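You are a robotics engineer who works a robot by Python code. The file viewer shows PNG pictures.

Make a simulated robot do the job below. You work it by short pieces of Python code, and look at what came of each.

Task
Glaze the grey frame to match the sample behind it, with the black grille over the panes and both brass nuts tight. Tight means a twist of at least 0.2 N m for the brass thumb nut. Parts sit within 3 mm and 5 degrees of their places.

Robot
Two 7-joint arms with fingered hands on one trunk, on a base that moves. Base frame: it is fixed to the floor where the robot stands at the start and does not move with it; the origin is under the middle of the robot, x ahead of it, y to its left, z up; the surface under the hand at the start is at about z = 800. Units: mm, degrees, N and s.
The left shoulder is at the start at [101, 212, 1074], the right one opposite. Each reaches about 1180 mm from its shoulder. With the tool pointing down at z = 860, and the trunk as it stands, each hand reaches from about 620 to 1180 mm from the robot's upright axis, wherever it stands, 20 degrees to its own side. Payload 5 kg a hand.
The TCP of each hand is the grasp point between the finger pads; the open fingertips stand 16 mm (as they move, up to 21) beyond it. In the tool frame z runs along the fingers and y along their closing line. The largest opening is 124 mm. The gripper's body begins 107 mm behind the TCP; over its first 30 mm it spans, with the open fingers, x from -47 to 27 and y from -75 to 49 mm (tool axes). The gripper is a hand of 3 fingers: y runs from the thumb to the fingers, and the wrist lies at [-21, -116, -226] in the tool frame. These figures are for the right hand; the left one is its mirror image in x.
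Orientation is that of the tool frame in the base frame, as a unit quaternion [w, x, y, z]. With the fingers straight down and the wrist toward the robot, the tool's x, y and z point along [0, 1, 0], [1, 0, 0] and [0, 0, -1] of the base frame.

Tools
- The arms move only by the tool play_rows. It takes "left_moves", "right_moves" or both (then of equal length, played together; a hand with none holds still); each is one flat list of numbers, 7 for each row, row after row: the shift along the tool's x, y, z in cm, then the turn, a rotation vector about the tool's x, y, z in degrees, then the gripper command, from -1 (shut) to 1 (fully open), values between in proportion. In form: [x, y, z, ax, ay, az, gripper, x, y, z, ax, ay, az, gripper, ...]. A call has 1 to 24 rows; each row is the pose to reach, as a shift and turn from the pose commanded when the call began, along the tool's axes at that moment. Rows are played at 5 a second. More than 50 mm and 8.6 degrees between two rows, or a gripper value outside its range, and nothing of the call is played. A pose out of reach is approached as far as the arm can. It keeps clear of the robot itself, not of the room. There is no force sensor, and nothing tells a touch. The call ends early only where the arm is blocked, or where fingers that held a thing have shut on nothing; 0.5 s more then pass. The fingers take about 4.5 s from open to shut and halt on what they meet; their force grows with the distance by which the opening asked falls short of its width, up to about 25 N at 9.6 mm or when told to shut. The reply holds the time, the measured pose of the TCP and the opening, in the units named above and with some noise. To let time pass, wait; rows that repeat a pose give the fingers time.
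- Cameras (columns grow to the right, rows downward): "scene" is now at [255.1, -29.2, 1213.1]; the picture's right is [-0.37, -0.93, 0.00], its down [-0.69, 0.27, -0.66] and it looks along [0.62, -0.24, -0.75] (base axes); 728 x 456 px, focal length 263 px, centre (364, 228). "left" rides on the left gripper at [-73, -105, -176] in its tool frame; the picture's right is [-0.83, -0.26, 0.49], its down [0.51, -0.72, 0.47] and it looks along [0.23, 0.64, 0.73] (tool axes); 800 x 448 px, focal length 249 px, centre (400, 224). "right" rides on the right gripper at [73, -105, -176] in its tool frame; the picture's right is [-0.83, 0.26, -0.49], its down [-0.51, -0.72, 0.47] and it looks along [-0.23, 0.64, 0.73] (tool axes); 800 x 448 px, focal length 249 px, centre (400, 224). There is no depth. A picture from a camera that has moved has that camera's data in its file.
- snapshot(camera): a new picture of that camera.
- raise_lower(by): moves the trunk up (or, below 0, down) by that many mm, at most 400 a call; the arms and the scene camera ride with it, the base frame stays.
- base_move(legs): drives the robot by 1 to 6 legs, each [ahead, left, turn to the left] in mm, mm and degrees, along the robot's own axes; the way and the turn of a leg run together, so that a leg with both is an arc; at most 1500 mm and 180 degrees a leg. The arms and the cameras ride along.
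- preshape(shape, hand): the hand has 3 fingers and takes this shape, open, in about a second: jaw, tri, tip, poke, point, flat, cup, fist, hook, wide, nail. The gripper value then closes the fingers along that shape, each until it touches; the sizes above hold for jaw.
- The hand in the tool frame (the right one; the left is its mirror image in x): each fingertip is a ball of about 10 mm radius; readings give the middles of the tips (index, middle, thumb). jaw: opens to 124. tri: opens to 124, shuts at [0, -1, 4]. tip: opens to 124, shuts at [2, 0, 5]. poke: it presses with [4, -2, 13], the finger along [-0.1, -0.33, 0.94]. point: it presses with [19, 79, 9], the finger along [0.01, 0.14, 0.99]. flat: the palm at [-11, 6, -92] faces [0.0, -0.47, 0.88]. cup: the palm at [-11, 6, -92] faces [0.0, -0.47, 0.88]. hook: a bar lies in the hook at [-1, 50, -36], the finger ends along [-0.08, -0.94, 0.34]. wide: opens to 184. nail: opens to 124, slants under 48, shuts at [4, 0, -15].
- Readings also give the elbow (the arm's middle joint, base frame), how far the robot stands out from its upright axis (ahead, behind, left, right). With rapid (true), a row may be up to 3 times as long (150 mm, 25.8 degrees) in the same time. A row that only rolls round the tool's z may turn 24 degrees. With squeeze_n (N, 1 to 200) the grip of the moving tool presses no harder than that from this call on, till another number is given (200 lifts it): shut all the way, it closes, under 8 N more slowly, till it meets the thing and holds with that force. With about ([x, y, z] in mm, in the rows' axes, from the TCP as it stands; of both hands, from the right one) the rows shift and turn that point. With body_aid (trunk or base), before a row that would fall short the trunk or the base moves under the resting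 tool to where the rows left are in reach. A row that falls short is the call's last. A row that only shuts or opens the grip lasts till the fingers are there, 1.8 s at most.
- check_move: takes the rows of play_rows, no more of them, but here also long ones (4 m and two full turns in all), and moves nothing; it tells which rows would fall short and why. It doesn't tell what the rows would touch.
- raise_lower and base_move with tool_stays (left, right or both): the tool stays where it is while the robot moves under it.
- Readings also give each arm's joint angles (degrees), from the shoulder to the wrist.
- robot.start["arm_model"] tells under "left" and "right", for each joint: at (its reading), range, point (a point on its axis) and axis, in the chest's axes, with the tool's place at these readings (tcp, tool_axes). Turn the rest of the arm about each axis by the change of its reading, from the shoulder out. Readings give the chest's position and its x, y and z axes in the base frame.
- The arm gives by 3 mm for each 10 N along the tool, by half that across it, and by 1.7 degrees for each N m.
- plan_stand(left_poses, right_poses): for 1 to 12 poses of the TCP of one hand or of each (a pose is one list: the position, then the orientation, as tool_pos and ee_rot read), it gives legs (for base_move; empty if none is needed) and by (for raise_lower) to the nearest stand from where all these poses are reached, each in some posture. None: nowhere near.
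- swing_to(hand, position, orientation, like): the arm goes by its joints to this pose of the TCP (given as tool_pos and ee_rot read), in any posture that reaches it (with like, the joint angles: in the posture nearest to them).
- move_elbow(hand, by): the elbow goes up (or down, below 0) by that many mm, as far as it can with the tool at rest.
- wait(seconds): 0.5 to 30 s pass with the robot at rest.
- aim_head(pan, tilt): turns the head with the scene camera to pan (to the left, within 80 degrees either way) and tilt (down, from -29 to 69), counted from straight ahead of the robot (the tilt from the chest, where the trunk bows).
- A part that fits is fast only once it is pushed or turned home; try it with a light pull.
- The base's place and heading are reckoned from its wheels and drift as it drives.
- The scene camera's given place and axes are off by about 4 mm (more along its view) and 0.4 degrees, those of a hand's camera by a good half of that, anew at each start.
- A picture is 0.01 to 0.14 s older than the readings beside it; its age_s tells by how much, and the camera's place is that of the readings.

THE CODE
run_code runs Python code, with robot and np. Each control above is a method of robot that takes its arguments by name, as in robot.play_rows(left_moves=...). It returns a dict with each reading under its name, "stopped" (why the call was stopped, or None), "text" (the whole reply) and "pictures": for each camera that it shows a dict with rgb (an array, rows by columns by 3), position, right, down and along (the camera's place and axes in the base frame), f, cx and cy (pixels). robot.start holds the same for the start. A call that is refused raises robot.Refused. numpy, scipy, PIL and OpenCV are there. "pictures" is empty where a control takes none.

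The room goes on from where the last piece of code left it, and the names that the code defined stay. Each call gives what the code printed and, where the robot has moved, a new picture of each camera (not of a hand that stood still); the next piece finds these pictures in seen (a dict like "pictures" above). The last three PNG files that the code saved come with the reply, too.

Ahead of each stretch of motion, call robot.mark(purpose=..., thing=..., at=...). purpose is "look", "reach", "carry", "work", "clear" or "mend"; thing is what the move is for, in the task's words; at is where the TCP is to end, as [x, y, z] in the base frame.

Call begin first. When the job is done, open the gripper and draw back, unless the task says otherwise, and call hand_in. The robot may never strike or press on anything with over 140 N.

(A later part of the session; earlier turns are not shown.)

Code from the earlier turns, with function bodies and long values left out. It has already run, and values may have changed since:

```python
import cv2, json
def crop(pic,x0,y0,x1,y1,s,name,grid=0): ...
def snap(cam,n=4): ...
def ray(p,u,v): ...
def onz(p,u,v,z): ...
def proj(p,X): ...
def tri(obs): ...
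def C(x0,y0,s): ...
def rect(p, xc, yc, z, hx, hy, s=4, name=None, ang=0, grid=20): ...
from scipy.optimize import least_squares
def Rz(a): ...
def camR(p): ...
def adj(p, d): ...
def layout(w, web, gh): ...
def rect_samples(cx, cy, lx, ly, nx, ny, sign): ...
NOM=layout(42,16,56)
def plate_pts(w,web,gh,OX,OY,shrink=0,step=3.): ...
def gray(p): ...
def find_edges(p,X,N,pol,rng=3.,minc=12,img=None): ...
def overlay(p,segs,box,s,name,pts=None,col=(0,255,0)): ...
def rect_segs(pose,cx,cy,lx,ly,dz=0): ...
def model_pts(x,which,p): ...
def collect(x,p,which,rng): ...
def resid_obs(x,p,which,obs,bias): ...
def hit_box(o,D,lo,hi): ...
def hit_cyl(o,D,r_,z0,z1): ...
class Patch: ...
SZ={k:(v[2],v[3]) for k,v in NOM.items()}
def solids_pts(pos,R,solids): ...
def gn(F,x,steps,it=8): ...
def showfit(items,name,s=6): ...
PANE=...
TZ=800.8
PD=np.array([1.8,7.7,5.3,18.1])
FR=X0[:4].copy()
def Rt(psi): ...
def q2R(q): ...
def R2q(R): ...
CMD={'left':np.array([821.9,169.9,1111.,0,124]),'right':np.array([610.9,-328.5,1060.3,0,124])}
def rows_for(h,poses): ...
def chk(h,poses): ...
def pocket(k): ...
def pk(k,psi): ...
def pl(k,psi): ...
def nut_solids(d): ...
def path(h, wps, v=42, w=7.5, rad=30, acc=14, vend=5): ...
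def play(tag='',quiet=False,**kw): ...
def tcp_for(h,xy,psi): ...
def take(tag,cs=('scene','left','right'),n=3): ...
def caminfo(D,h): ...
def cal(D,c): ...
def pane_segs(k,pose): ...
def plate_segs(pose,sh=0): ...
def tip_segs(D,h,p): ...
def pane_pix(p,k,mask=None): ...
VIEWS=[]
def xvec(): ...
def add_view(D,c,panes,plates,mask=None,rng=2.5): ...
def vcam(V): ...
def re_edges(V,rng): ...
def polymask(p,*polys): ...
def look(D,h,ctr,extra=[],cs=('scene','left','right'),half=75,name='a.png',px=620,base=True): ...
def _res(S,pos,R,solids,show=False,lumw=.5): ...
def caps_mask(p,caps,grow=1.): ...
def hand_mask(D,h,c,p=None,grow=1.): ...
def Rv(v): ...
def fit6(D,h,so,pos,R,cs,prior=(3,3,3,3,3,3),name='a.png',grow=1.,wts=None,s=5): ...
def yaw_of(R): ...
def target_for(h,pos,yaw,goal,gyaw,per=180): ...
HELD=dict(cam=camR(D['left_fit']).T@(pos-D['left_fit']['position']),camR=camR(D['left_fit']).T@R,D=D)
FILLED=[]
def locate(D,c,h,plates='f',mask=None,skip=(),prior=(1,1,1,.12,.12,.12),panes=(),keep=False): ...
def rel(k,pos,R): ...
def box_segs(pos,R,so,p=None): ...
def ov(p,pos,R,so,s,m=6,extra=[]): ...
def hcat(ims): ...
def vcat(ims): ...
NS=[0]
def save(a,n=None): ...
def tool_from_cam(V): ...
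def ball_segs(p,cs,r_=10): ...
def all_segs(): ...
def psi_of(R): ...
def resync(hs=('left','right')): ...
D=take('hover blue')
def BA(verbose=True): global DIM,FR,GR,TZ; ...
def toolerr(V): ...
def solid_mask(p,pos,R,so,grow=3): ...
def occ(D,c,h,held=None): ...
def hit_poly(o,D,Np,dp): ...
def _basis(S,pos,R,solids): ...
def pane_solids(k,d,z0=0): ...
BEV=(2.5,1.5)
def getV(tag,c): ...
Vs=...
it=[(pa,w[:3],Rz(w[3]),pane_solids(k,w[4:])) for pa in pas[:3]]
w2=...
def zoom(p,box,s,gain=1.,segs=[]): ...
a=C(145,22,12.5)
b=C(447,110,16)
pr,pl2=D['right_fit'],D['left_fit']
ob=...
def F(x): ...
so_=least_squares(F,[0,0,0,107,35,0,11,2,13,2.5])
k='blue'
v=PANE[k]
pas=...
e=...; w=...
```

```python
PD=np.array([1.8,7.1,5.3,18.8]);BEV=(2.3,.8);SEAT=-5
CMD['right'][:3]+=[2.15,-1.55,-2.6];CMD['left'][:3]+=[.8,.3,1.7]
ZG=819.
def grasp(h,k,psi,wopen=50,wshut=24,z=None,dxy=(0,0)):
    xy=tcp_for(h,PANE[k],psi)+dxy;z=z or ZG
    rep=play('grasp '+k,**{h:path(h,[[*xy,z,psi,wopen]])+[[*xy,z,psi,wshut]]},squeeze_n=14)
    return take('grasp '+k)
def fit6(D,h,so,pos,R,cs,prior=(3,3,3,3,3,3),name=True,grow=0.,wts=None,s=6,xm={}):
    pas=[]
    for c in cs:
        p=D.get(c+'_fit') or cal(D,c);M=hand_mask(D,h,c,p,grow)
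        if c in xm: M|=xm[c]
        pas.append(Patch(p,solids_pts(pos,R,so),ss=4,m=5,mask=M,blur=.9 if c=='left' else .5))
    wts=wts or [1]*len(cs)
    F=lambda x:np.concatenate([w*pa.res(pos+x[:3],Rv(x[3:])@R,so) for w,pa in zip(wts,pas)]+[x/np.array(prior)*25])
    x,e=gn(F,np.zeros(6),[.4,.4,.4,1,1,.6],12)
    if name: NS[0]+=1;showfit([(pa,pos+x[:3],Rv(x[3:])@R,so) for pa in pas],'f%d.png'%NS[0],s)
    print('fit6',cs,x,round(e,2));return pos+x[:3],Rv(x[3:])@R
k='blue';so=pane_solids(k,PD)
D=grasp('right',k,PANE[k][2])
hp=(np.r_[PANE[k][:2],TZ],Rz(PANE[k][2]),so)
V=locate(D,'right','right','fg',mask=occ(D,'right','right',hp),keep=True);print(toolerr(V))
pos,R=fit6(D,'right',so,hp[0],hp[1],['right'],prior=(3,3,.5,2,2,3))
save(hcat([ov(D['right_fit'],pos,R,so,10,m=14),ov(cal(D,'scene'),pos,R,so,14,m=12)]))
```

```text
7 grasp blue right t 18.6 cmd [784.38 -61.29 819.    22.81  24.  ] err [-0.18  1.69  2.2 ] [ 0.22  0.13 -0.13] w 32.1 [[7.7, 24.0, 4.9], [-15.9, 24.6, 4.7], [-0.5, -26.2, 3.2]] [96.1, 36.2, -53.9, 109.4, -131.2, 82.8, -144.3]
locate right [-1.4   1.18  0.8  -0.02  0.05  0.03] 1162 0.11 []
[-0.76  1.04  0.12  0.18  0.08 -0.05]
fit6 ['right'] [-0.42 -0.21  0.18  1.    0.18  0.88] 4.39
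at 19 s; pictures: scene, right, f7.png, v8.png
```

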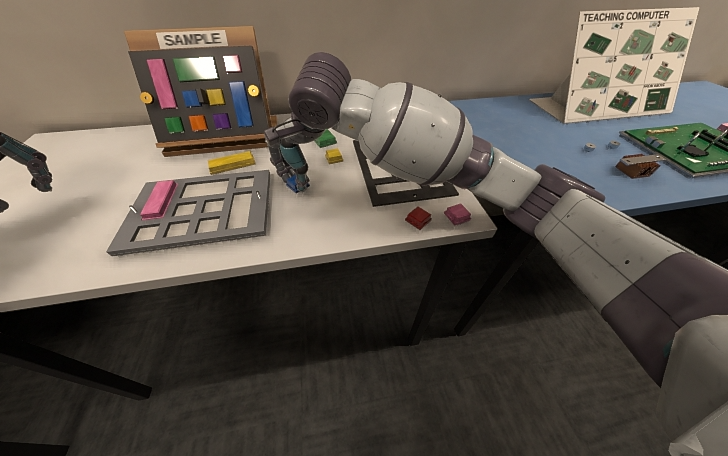

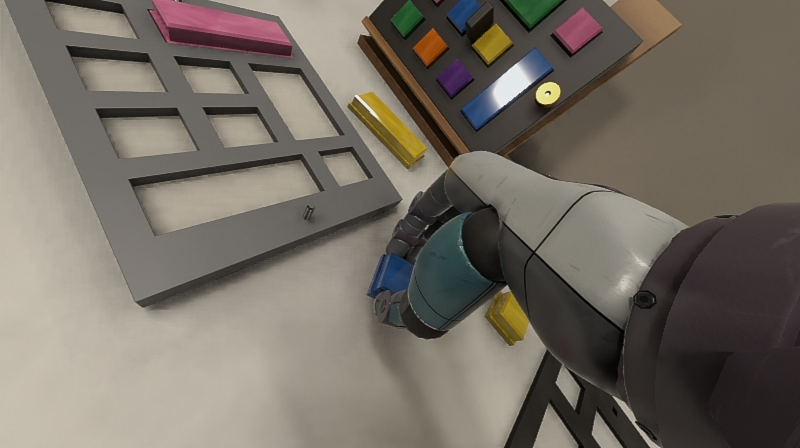

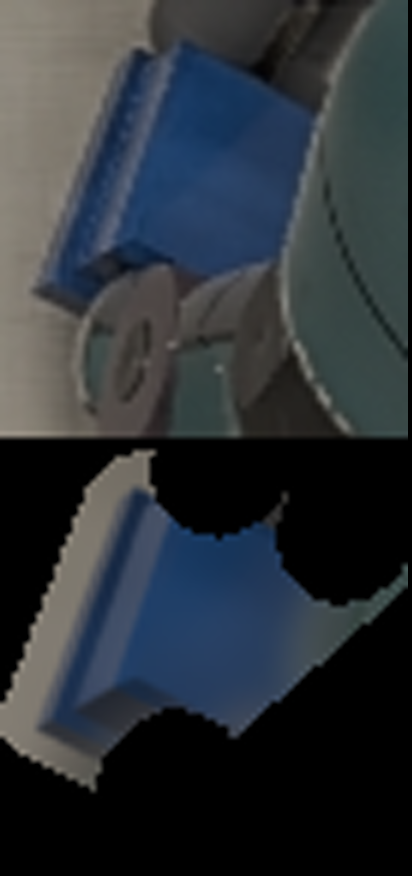

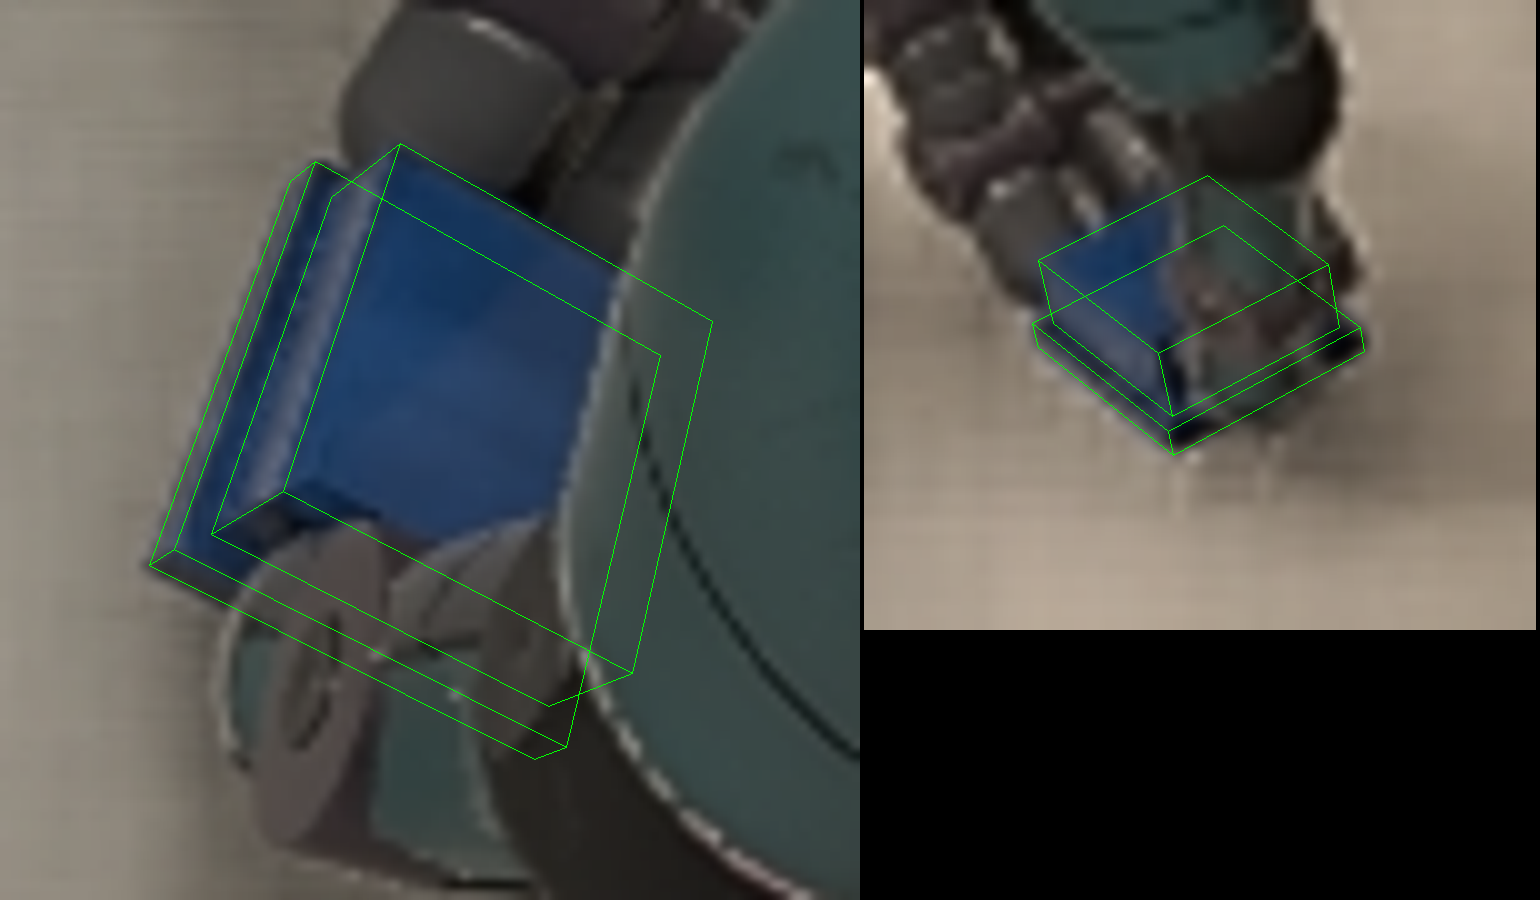

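```python
def hand_mask(D,h,c,p=None,grow=1.,fingers=True):
    p=p or cal(D,c);cm_=D['cmd'][h];R=Rt(cm_[3]);m=np.array([-1,1,1]) if h=='left' else np.ones(3)
    T=lambda v:cm_[:3]+R@np.array(v,float);ti=[np.array(t) for t in D['rep'][h+'_fingertips']];caps=[]
    for t in ti[:2]*int(fingers):
        j1=t+[0,14,-12];j2=np.array([t[0],t[1]*.75+32,-36]);j3=np.array([t[0],30,-75])
        caps+=[(T(t),10,T(j1),11),(T(j1),11,T(j2),12),(T(j2),12,T(j3),14)]
    t=ti[2];j1=t+[0,-12,-12];j2=np.array([0,t[1]*.6-32,-42]);j3=np.array([0,-45,-90])
    caps+=[(T(t),10,T(j1),13),(T(j1),13,T(j2),14),(T(j2),16,T(j3),21),(T(m*[-8,25,-80]),30,T(m*[-15,-60,-150]),38),(T(m*[-15,-60,-150]),38,T(m*[-21,-116,-226]),50)]
    M=caps_mask(p,caps[:-2] if c==h else caps,grow)
    if c==h:
        for q in([(800,200),(500,148),(460,153),(440,180),(450,215),(480,290),(515,298),(560,348),(660,448),(800,448)],[(470,206),(438,226),(419,249),(410,270),(405,288),(392,292),(390,310),(410,337),(440,343),(510,290)]):
            q=np.array(q)
            if h=='left': q[:,0]=800-q[:,0]
            M|=polymask(p,q)
    return M
def fit6(D,h,so,pos,R,cs,prior=(3,3,3,3,3,3),name=True,grow=0.,wts=None,s=6,xm={}):
    pas=[]
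    for c in cs:
        p=D.get(c+'_fit') or cal(D,c);M=hand_mask(D,h,c,p,grow,fingers=(c!=h))
        if c in xm: M|=xm[c]
        pas.append(Patch(p,solids_pts(pos,R,so),ss=4,m=4,mask=M,blur=.9 if c=='left' else .5))
    wts=wts or [1]*len(cs)
    F=lambda x:np.concatenate([w*pa.res(pos+x[:3],Rv(x[3:])@R,so) for w,pa in zip(wts,pas)]+[x/np.array(prior)*25])
    x,e=gn(F,np.zeros(6),[.4,.4,.4,1,1,.6],12)
    if name: NS[0]+=1;showfit([(pa,pos+x[:3],Rv(x[3:])@R,so) for pa in pas],'f%d.png'%NS[0],s)
    print('fit6',cs,x,round(e,2));return pos+x[:3],Rv(x[3:])@R
def hold(D,h,pos,R):
    p=D[h+'_fit'];HELD.update(cam=camR(p).T@(pos-p['position']),camR=camR(p).T@R,D=D)
def held_pose(D,h):
    p=D.get(h+'_fit') or cal(D,h);return p['position']+camR(p)@HELD['cam'],camR(p)@HELD['camR']
def carry(h,k,pos,R,gpsi,zt=880,hov=5):
    c=CMD[h];dps=(FR[3]-yaw_of(R)-(gpsi-c[3])+45)%90-45+(gpsi-c[3])
    tg=np.r_[pocket(k)+[0,0,hov]+Rz(dps)@(c[:3]-pos),c[3]+dps,c[4]]
    robot.mark(purpose='carry',thing=NAME[k],at=[float(tg[0]),float(tg[1]),float(tg[2]-hov-2)])
    ps=path(h,[[c[0],c[1],zt,c[3],c[4]],[tg[0],tg[1],zt,tg[3],c[4]],tg],rad=24)
    t=chk(h,ps[:24])
    if 'every row' not in t: print(t);raise RuntimeError
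    play('over '+k,**{h:ps});return take('over '+k)
NAME={'blue':'small blue pane','yellow':'small yellow pane','purple':'purple pane','pink':'small pink pane','green':'small green pane','orange':'orange pane','greenW':'wide green pane','blueL':'long blue pane'}
def measure_over(D,h,k,cs=('right','left')):
    so=pane_solids(k,PD);hp=held_pose(D,h)+(so,)
    for c in cs: locate(D,c,h,'f',mask=occ(D,c,h,hp),keep=(c==h))
    print('toolerr',toolerr(D[h+'_V']))
    p0,R_=held_pose(D,h);print('rigid',rel(k,p0,R_))
    p1,R1=fit6(D,h,so,p0,R_,[h],prior=(2,2,.2,1,1,2),name=False);print('own',rel(k,p1,R1))
    p2,R2=fit6(D,h,so,p0,R_,cs,prior=(2,2,1,1,1,2),name=False);print('all',rel(k,p2,R2))
    save(hcat([ov(D[c+'_fit'],p2,R2,so,9 if c==h else 14,m=14 if c==h else 10,extra=rect_segs(FR,*NOM[k])) for c in cs]))
    return (p0,R_),(p1,R1),(p2,R2)
pos,R=fit6(D,'right',so,hp[0],hp[1],['right'],prior=(3,3,.3,1,1,3),name=False)
hold(D,'right',pos,R)
D=carry('right',k,pos,R,FR[3]);M=measure_over(D,'right',k)
```

```text
fit6 ['right'] [-0.19 -0.19  0.12  0.9  -0.2   1.  ] 3.86
8 over blue right t 21.5 cmd [777.92 183.44 840.43 -11.75  24.  ] err [-1.62  2.26  1.57] [ 0.09  0.07 -0.11] w 32.0 [[7.7, 24.0, 4.9], [-15.2, 25.1, 5.0], [0.1, -25.7, 2.9]] [121.9, 8.5, -85.1, 93.1, -131.5, 97.1, -87.9]
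locate right [-0.49  0.53  1.44 -0.06 -0.05  0.05] 468 0.09 []
locate left [-0.2   0.94 -0.3  -0.03  0.02  0.02] 568 0.1 []
toolerr [-1.67  1.11  0.01  0.02  0.05  0.  ]
rigid (array([-1.59, -0.54,  4.91]), array([ 0.56, -0.48,  0.06]))
fit6 ['right'] [ 0.09  0.18  0.01 -0.17 -0.14 -0.73] 2.9
own (array([-1.54, -0.35,  4.92]), array([ 0.42, -0.66, -0.67]))
fit6 ('right', 'left') [-0.38  0.52  0.9  -0.53  0.16 -0.53] 3.33
all (array([-2.06, -0.09,  5.81]), array([ 0.01, -0.43, -0.47]))
at 22 s; pictures: scene, right, v9.png
```

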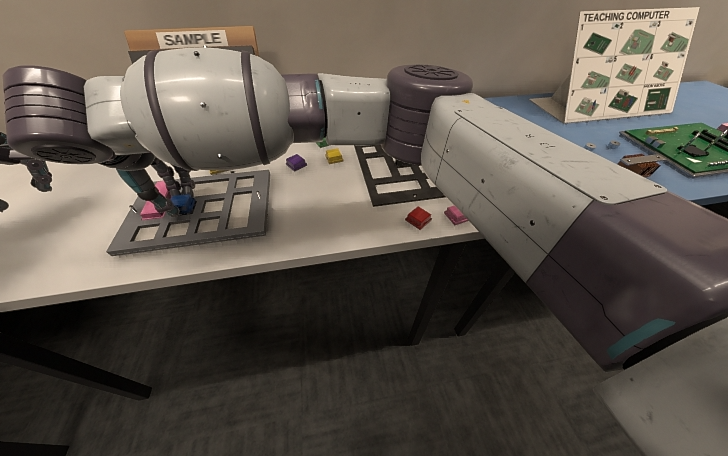

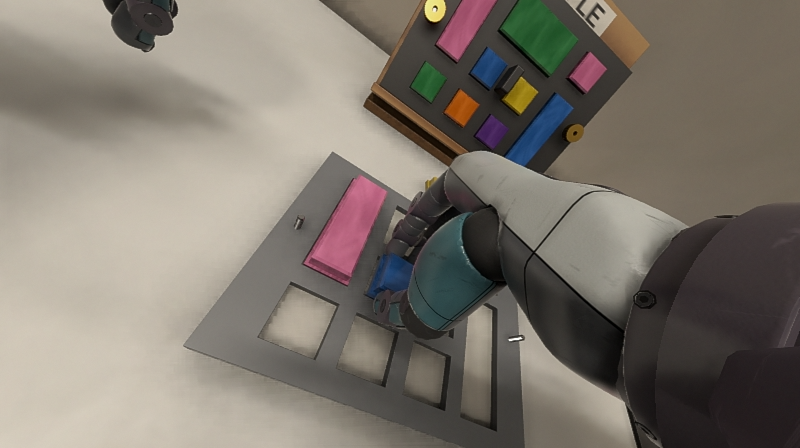

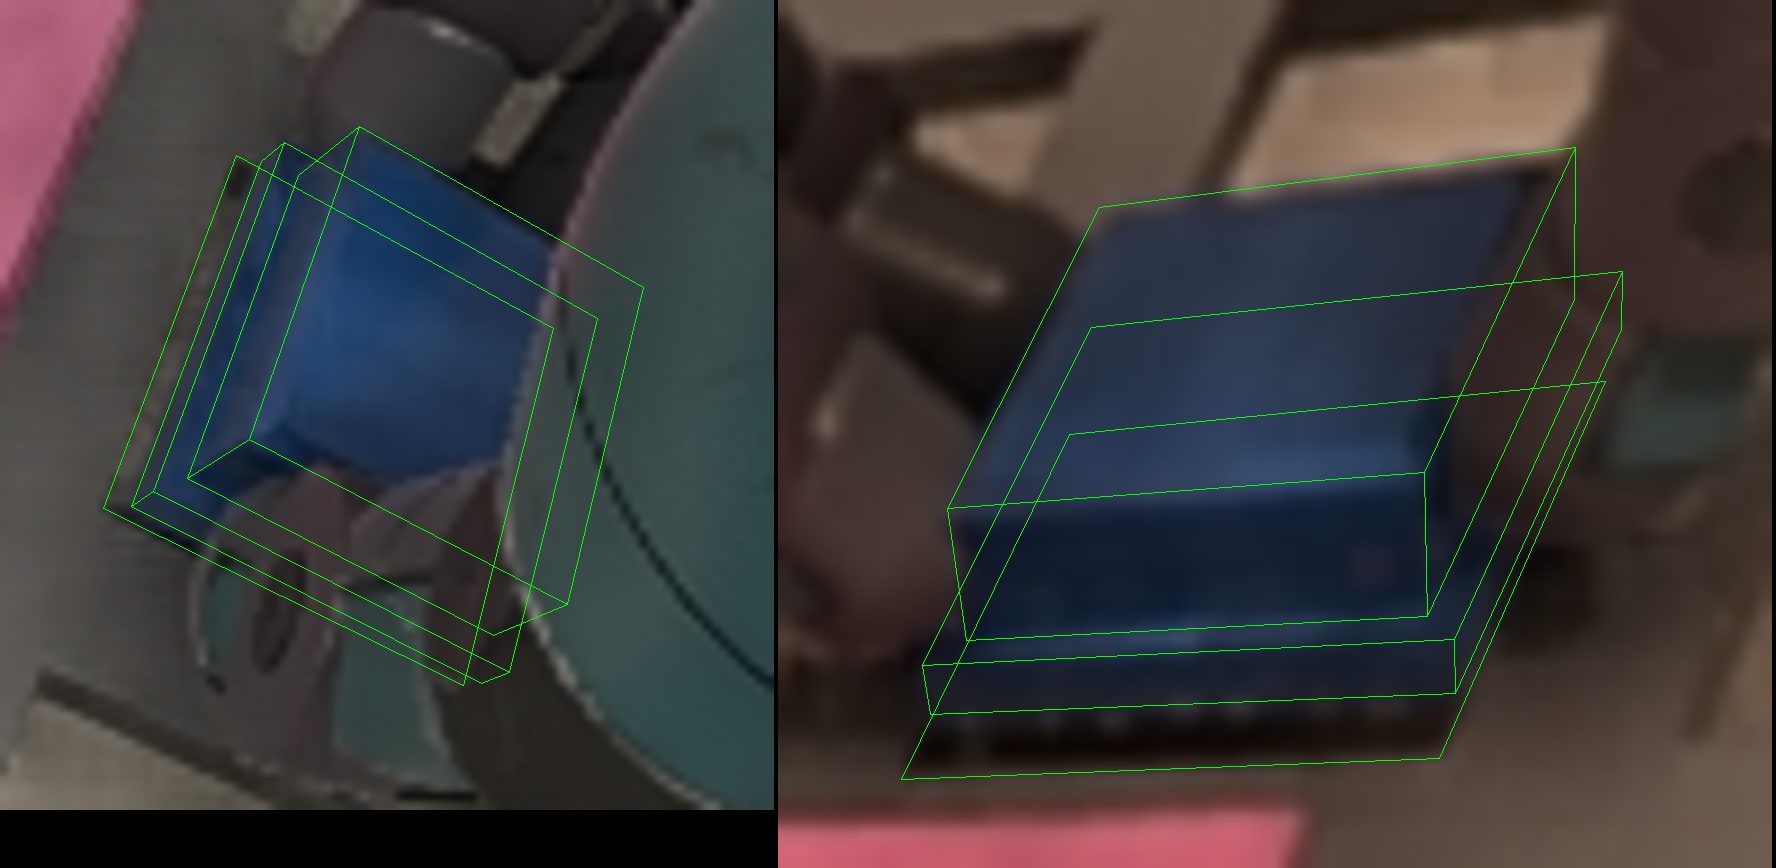

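```python
def lower(h,k,off,yaw,depth=2.5,cs=('right','left')):
    c=CMD[h].copy();t1=c.copy();t1[:3]+=Rz(FR[3])@[-off[0],-off[1],-(off[2]-3)];t1[3]-=yaw
    t2=t1.copy();t2[2]-=2.5;t3=t1.copy();t3[2]-=3+depth
    play('in '+k,**{h:[t1,t2,t3]});D=take('in '+k)
    so=pane_solids(k,PD);hp=held_pose(D,h)+(so,)
    for c in cs: locate(D,c,h,'f',mask=occ(D,c,h,hp))
    print('toolerr',toolerr(D[h+'_V']));p0,R_=held_pose(D,h);print('rigid',rel(k,p0,R_))
    save(hcat([ov(D[c+'_fit'],p0,R_,so[1:],9 if c==h else 14,m=20 if c==h else 12,extra=rect_segs(FR,*NOM[k])) for c in cs]))
    return D
hold(D,'right',(M[1][0]+M[2][0])/2,M[2][1])
D=lower('right',k,(-1.85,-.25,5.3),-.45)
```

```text
9 in blue right t 22.4 cmd [779.78 183.34 832.63 -11.3   24.  ] err [-1.38  1.06  2.67] [0.02 0.16 0.11] w 32.0 [[7.7, 24.0, 4.9], [-15.2, 25.1, 5.0], [0.1, -25.7, 2.9]] [121.5, 8.7, -85.5, 93.0, -131.9, 96.2, -88.3]
locate right [-1.41 -0.56 -1.04 -0.    0.04  0.06] 455 0.1 []
locate left [-0.24  1.03 -0.13 -0.03  0.03  0.02] 561 0.1 []
toolerr [-1.56  0.27  0.29  0.06  0.08  0.07]
rigid (array([ 0.36, -0.76, -2.17]), array([ 0.05, -0.39,  0.04]))
at 22 s; pictures: scene, right, v10.png
```

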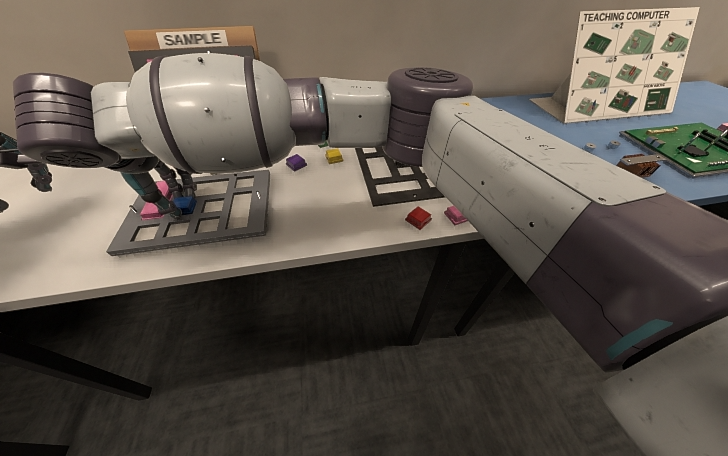

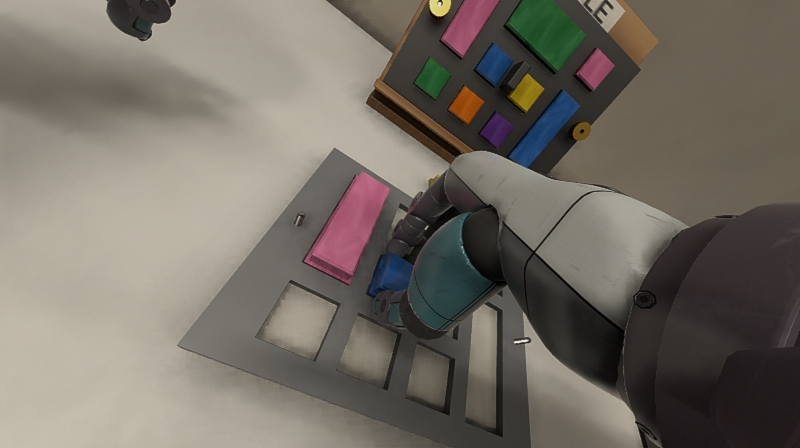

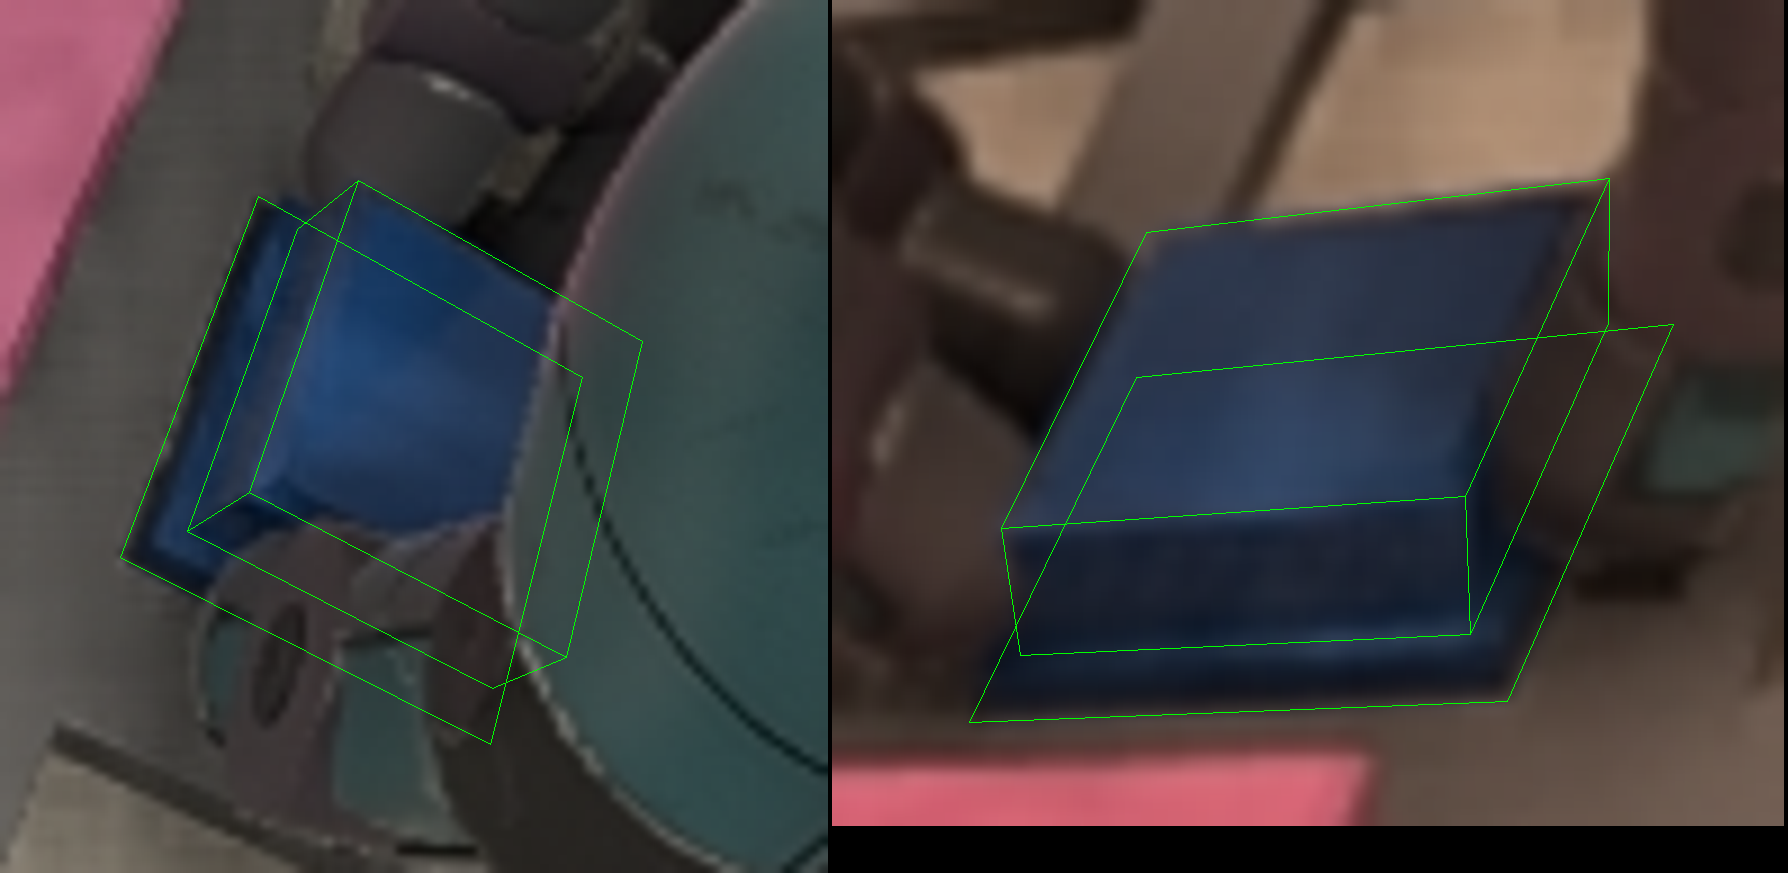

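```python
def release_and_grasp(h,kprev,k,psi,wrel=52,wopen=50,wshut=24,zt=875,dz=1.2,hover=None,via=[]):
    c=CMD[h].copy();t1=c.copy();t1[2]-=dz;t2=t1.copy();t2[4]=wrel
    xy=tcp_for(h,PANE[k],psi);CMD[h]=t2
    ps=path(h,[[c[0],c[1],zt,c[3],wrel]]+via+[[*xy,zt,psi,wopen],[*xy,hover or ZG,psi,wopen]],rad=24);CMD[h]=c
    ps=[t1,t2]+ps+([] if hover else [[*xy,ZG,psi,wshut]])
    t=chk(h,ps[-24:])
    if 'every row' not in t: print(t);raise RuntimeError
    robot.mark(purpose='clear',thing=NAME[kprev],at=[float(v) for v in ps[4][:3]])
    play('release '+kprev,**{h:ps[:4]})
    if kprev not in FILLED: FILLED.append(kprev)
    robot.mark(purpose='reach',thing=NAME[k],at=[float(xy[0]),float(xy[1]),ZG])
    play('grasp '+k,**{h:ps[4:]},squeeze_n=14);return take('grasp '+k)
def measure_grasp(D,h,k,plates='fg',panes=()):
    so=pane_solids(k,PD);hp=(np.r_[PANE[k][:2],TZ],Rz(PANE[k][2]),so)
    V=locate(D,h,h,plates,mask=occ(D,h,h,hp),keep=True,panes=panes);print('toolerr',toolerr(V))
    pos,R=fit6(D,h,so,hp[0],hp[1],[h],prior=(3,3,.3,1,1,3),name=False);hold(D,h,pos,R)
    ims=[ov(D[h+'_fit'],pos,R,so,7,m=14)]
    o='left' if h=='right' else 'right';locate(D,o,h,'f',mask=occ(D,o,h));p=D[o+'_fit']
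    sg=sum([box_segs(pocket(j)+[0,0,SEAT],Rz(FR[3]),pane_solids(j,PD)[1:],p) for j in FILLED[-1:]],[])
    ims.append(zoom(p,(425,0,695,205),5,1.2,sg));save(hcat(ims));return pos,R
k='yellow'
D=release_and_grasp('right','blue',k,PANE[k][2]);pos,R=measure_grasp(D,'right',k,panes=['purple'])
```

```text
10 release blue right t 24.7 cmd [780.01 182.38 859.59 -11.28  51.99] err [-1.11  1.12  2.11] [0.02 0.16 0.08] w 52.6 [[7.4, 34.8, 4.7], [-16.0, 35.8, 5.0], [0.3, -36.5, 3.0]] [123.3, 8.8, -84.3, 93.0, -130.2, 97.4, -89.0]
11 grasp yellow right t 28.9 cmd [ 865.01 -177.89  819.     -1.61   24.  ] err [-3.31  1.19  2.5 ] [-0.08 -0.08 -0.17] w 32.7 [[9.3, 24.3, 4.8], [-16.0, 24.4, 4.4], [0.1, -26.8, 3.5]] [117.6, 45.7, -81.1, 100.2, -127.1, 73.1, -120.6]
locate right [-0.27  0.3   0.22  0.04  0.08 -0.02] 400 0.14 [-0.04  0.02]
toolerr [-2.53  0.97  0.94 -0.01 -0.09 -0.06]
fit6 ['right'] [-1.34 -0.09  0.12  0.45 -0.25  0.01] 3.96
locate left [-0.25  0.97 -0.17 -0.03  0.03  0.03] 971 0.08 []
at 29 s; pictures: scene, right, v11.png
```

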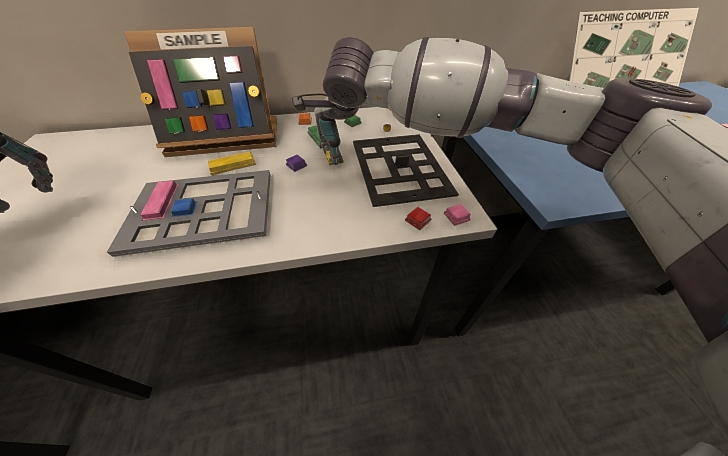

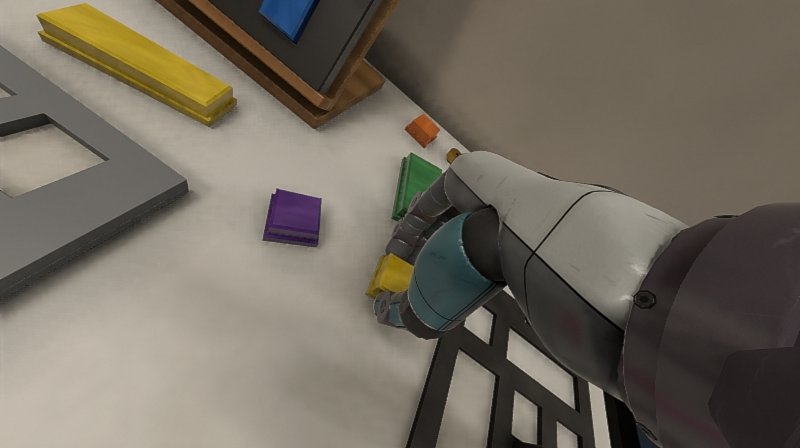

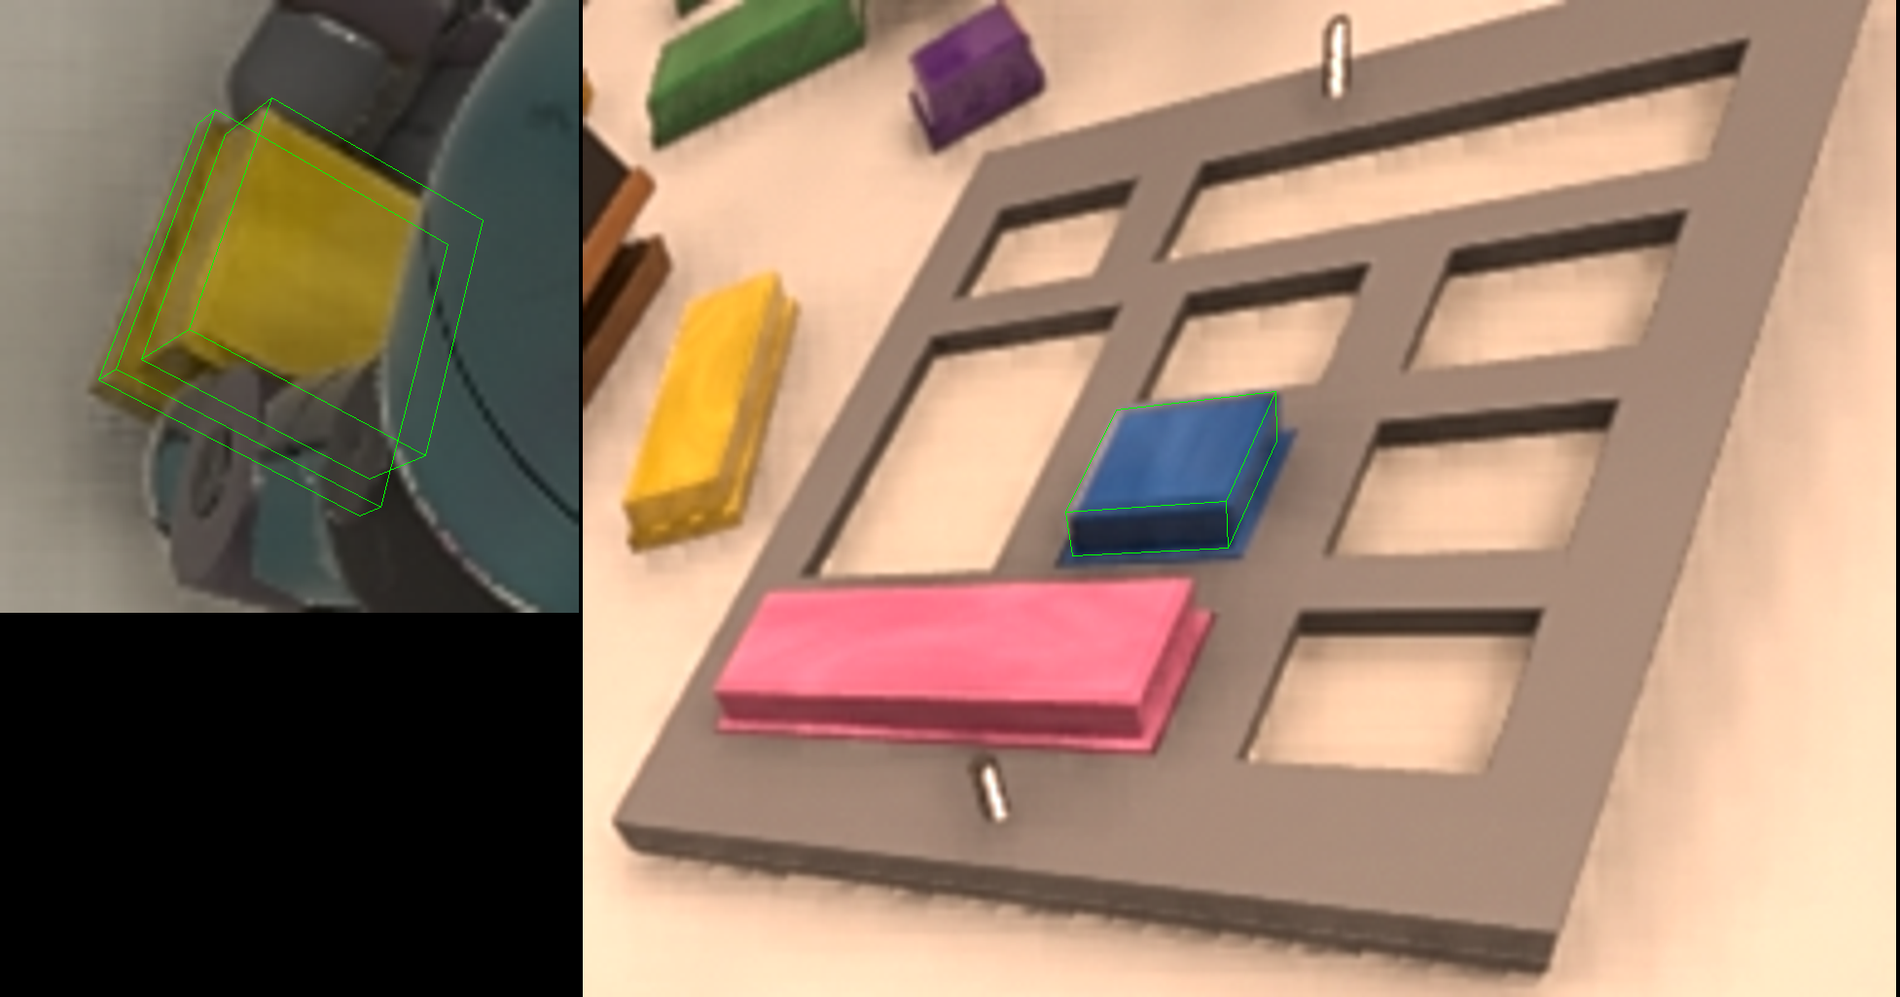

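```python
def _basis(S,pos,R,solids):
    o=(R.T@(S.p['position']-pos)).astype(np.float32);D=S.D@R.astype(np.float32);best=np.full(len(D),np.inf);lab=np.zeros(len(D),int);n=1
    for sd in solids:
        if sd[0]=='b' and len(sd)>3:
            lo,hi,bw,bh=sd[1:];Np=[[1,0,0],[-1,0,0],[0,1,0],[0,-1,0],[0,0,1],[0,0,-1]];dp=[hi[0],-lo[0],hi[1],-lo[1],hi[2],-lo[2]]
            for q,e in zip(Np[:4],dp[:4]): Np.append([q[0]*bh,q[1]*bh,bw]);dp.append(e*bh+(hi[2]-bh)*bw)
            t,ax=hit_poly(o,D,np.array(Np,float),np.array(dp));ax=np.array([0,0,1,1,2,2,2,2,2,2])[ax]
        else:
            t,ax=hit_box(o,D,sd[1],sd[2]) if sd[0]=='b' else hit_cyl(o,D,*sd[1:])
        w=t<best;best[w]=t[w];lab[w]=n+ax[w];n+=3
    lab=lab.reshape(S.h*S.ss,S.w*S.ss);B=[]
    for k in range(n):
        m=cv2.GaussianBlur((lab==k).astype(np.float32),(0,0),S.blur*S.ss*.7)
        B.append(cv2.resize(m,(S.w,S.h),interpolation=cv2.INTER_AREA))
    return np.stack(B,-1)
Patch.basis=_basis
def fit6(D,h,so,pos,R,cs,prior=(3,3,3,3,3,3),name=False,grow=0.,wts=None,s=6,xm={}):
    pas=[]
    for c in cs:
        p=D.get(c+'_fit') or cal(D,c);M=hand_mask(D,h,c,p,grow,fingers=(c!=h))
        if c in xm: M|=xm[c]
        pas.append(Patch(p,solids_pts(pos,R,so),ss=4,m=5,mask=M,blur=.9 if c=='left' else .5))
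    wts=wts or [1]*len(cs)
    F=lambda x:np.concatenate([w*pa.res(pos+x[:3],Rv(x[3:])@R,so) for w,pa in zip(wts,pas)]+[x/np.array(prior)*25])
    g=[np.array([a,b,0,0,0,0.]) for a in(-2,-1,0,1,2) for b in(-2,-1,0,1,2)];x0=min(g,key=lambda x:(F(x)**2).sum())
    x,e=gn(F,x0,[.3,.3,.3,1,1,.6],12)
    if name: NS[0]+=1;showfit([(pa,pos+x[:3],Rv(x[3:])@R,so) for pa in pas],'f%d.png'%NS[0],s)
    print('fit6',cs,x,round(e,2));return pos+x[:3],Rv(x[3:])@R
CMD['right'][:3]+=[-1.7,.9,.6];D['cmd']['right']=CMD['right'].copy()
so=pane_solids(k,PD);pos,R=fit6(D,'right',so,pos,R,['right'],prior=(3,3,.3,1,1,3));hold(D,'right',pos,R)
save(ov(D['right_fit'],pos,R,so,7,m=14))
D=carry('right',k,pos,R,FR[3]);M=measure_over(D,'right',k)
```

```text
fit6 ['right'] [-1.73  0.33  0.09  0.71 -0.53 -0.3 ] 3.72
12 over yellow right t 32.1 cmd [768.22 126.86 840.94 -10.45  24.  ] err [ 0.28 -0.16 -0.04] [0.   0.   0.23] w 30.9 [[9.3, 24.3, 4.8], [-16.0, 24.4, 4.4], [1.4, -27.0, 3.2]] [121.9, 15.8, -85.1, 100.4, -131.2, 96.2, -89.1]
locate right [-0.43  1.71  0.42 -0.09  0.11  0.02] 536 0.07 []
locate left [-0.15  1.04 -0.25 -0.03  0.02  0.01] 670 0.09 []
toolerr [ 0.48 -0.45 -1.05 -0.15 -0.18  0.13]
rigid (array([ 1.44, -0.44,  3.62]), array([ 1.08, -0.85,  0.2 ]))
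fit6 ['right'] [-0.15  0.24  0.03 -0.88 -0.39 -0.45] 4.1
own (array([ 1.25, -0.23,  3.64]), array([ 0.28, -1.4 , -0.24]))
fit6 ('right', 'left') [-0.68  0.24  0.88 -2.1   0.42 -0.7 ] 4.99
all (array([ 0.73, -0.33,  4.5 ]), array([-1.07, -0.83, -0.48]))
at 32 s; pictures: scene, right, v12.png, v13.png
```

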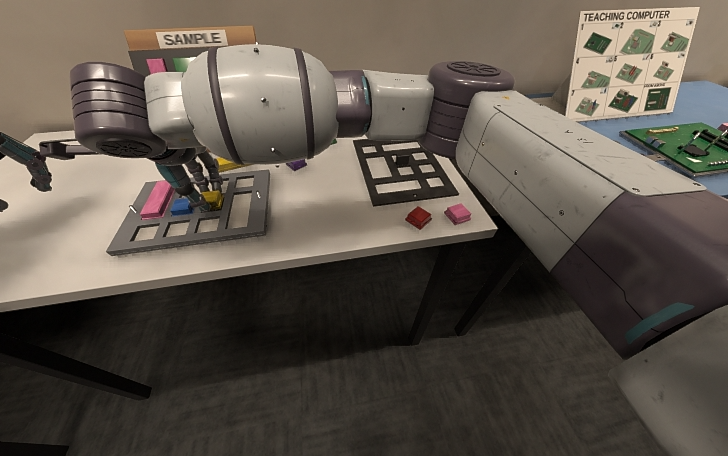

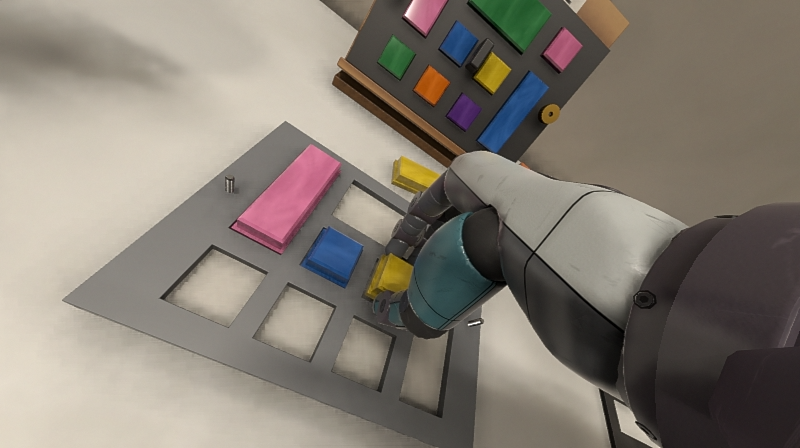

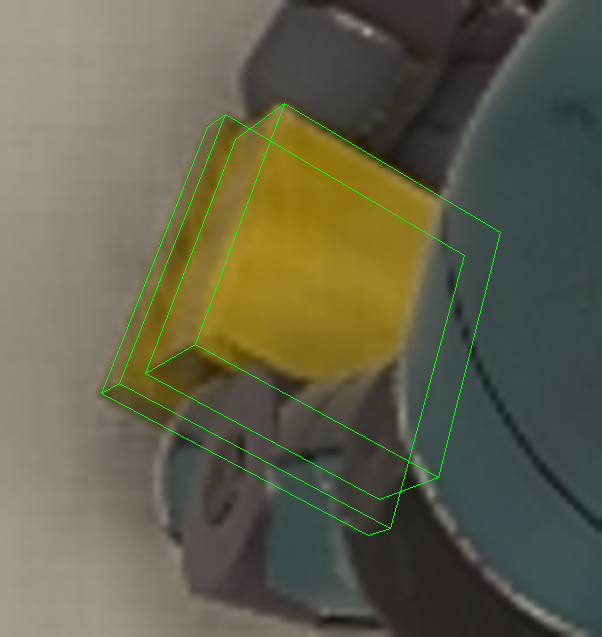

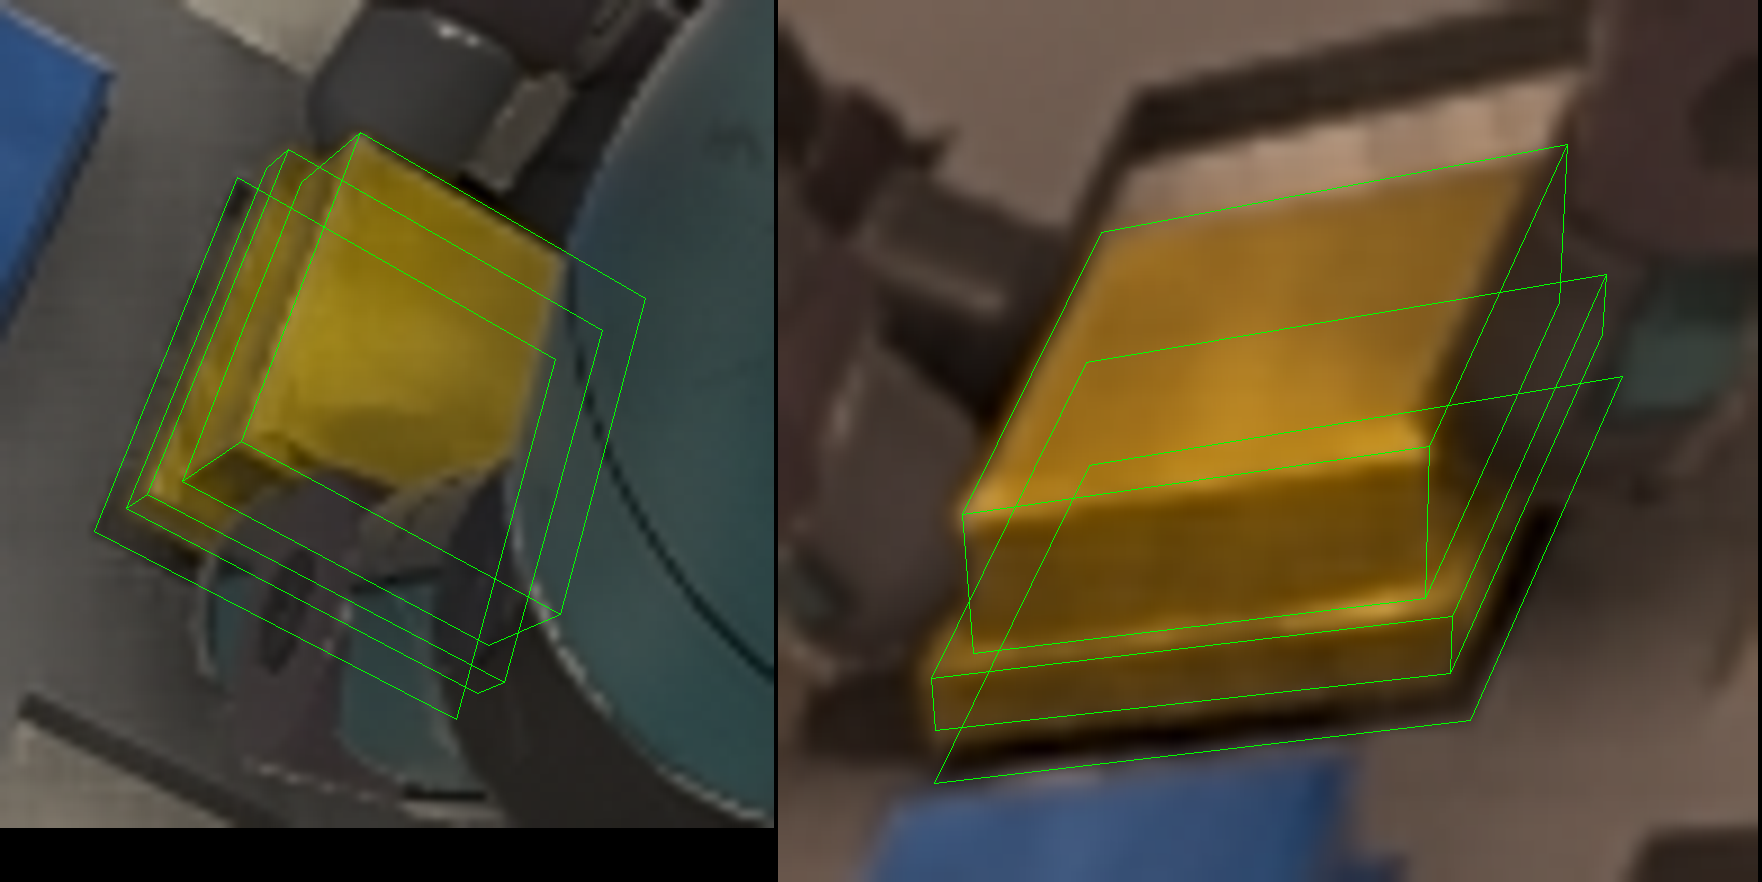

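```python
hold(D,'right',(M[1][0]+M[2][0])/2,M[1][1])
D=lower('right',k,(1.0,-.25,4.0),-.35,depth=3)
```

```text
13 in yellow right t 33.1 cmd [767.28 127.29 833.94 -10.1   24.  ] err [-0.18  0.51  0.66] [ 0.    0.   -0.12] w 30.9 [[9.3, 24.3, 4.8], [-16.0, 24.4, 4.4], [-0.1, -27.2, 3.7]] [121.5, 15.7, -85.5, 100.3, -131.6, 95.9, -88.8]
locate right [-0.76  1.28  0.91 -0.01  0.04  0.06] 522 0.07 []
locate left [-0.12  0.92 -0.34 -0.04  0.01  0.01] 657 0.09 []
toolerr [ 1.14 -0.04 -0.74 -0.13 -0.15 -0.2 ]
rigid (array([ 0.55,  0.5 , -2.62]), array([ 0.29, -1.37, -0.22]))
at 33 s; pictures: scene, right, v14.png
```

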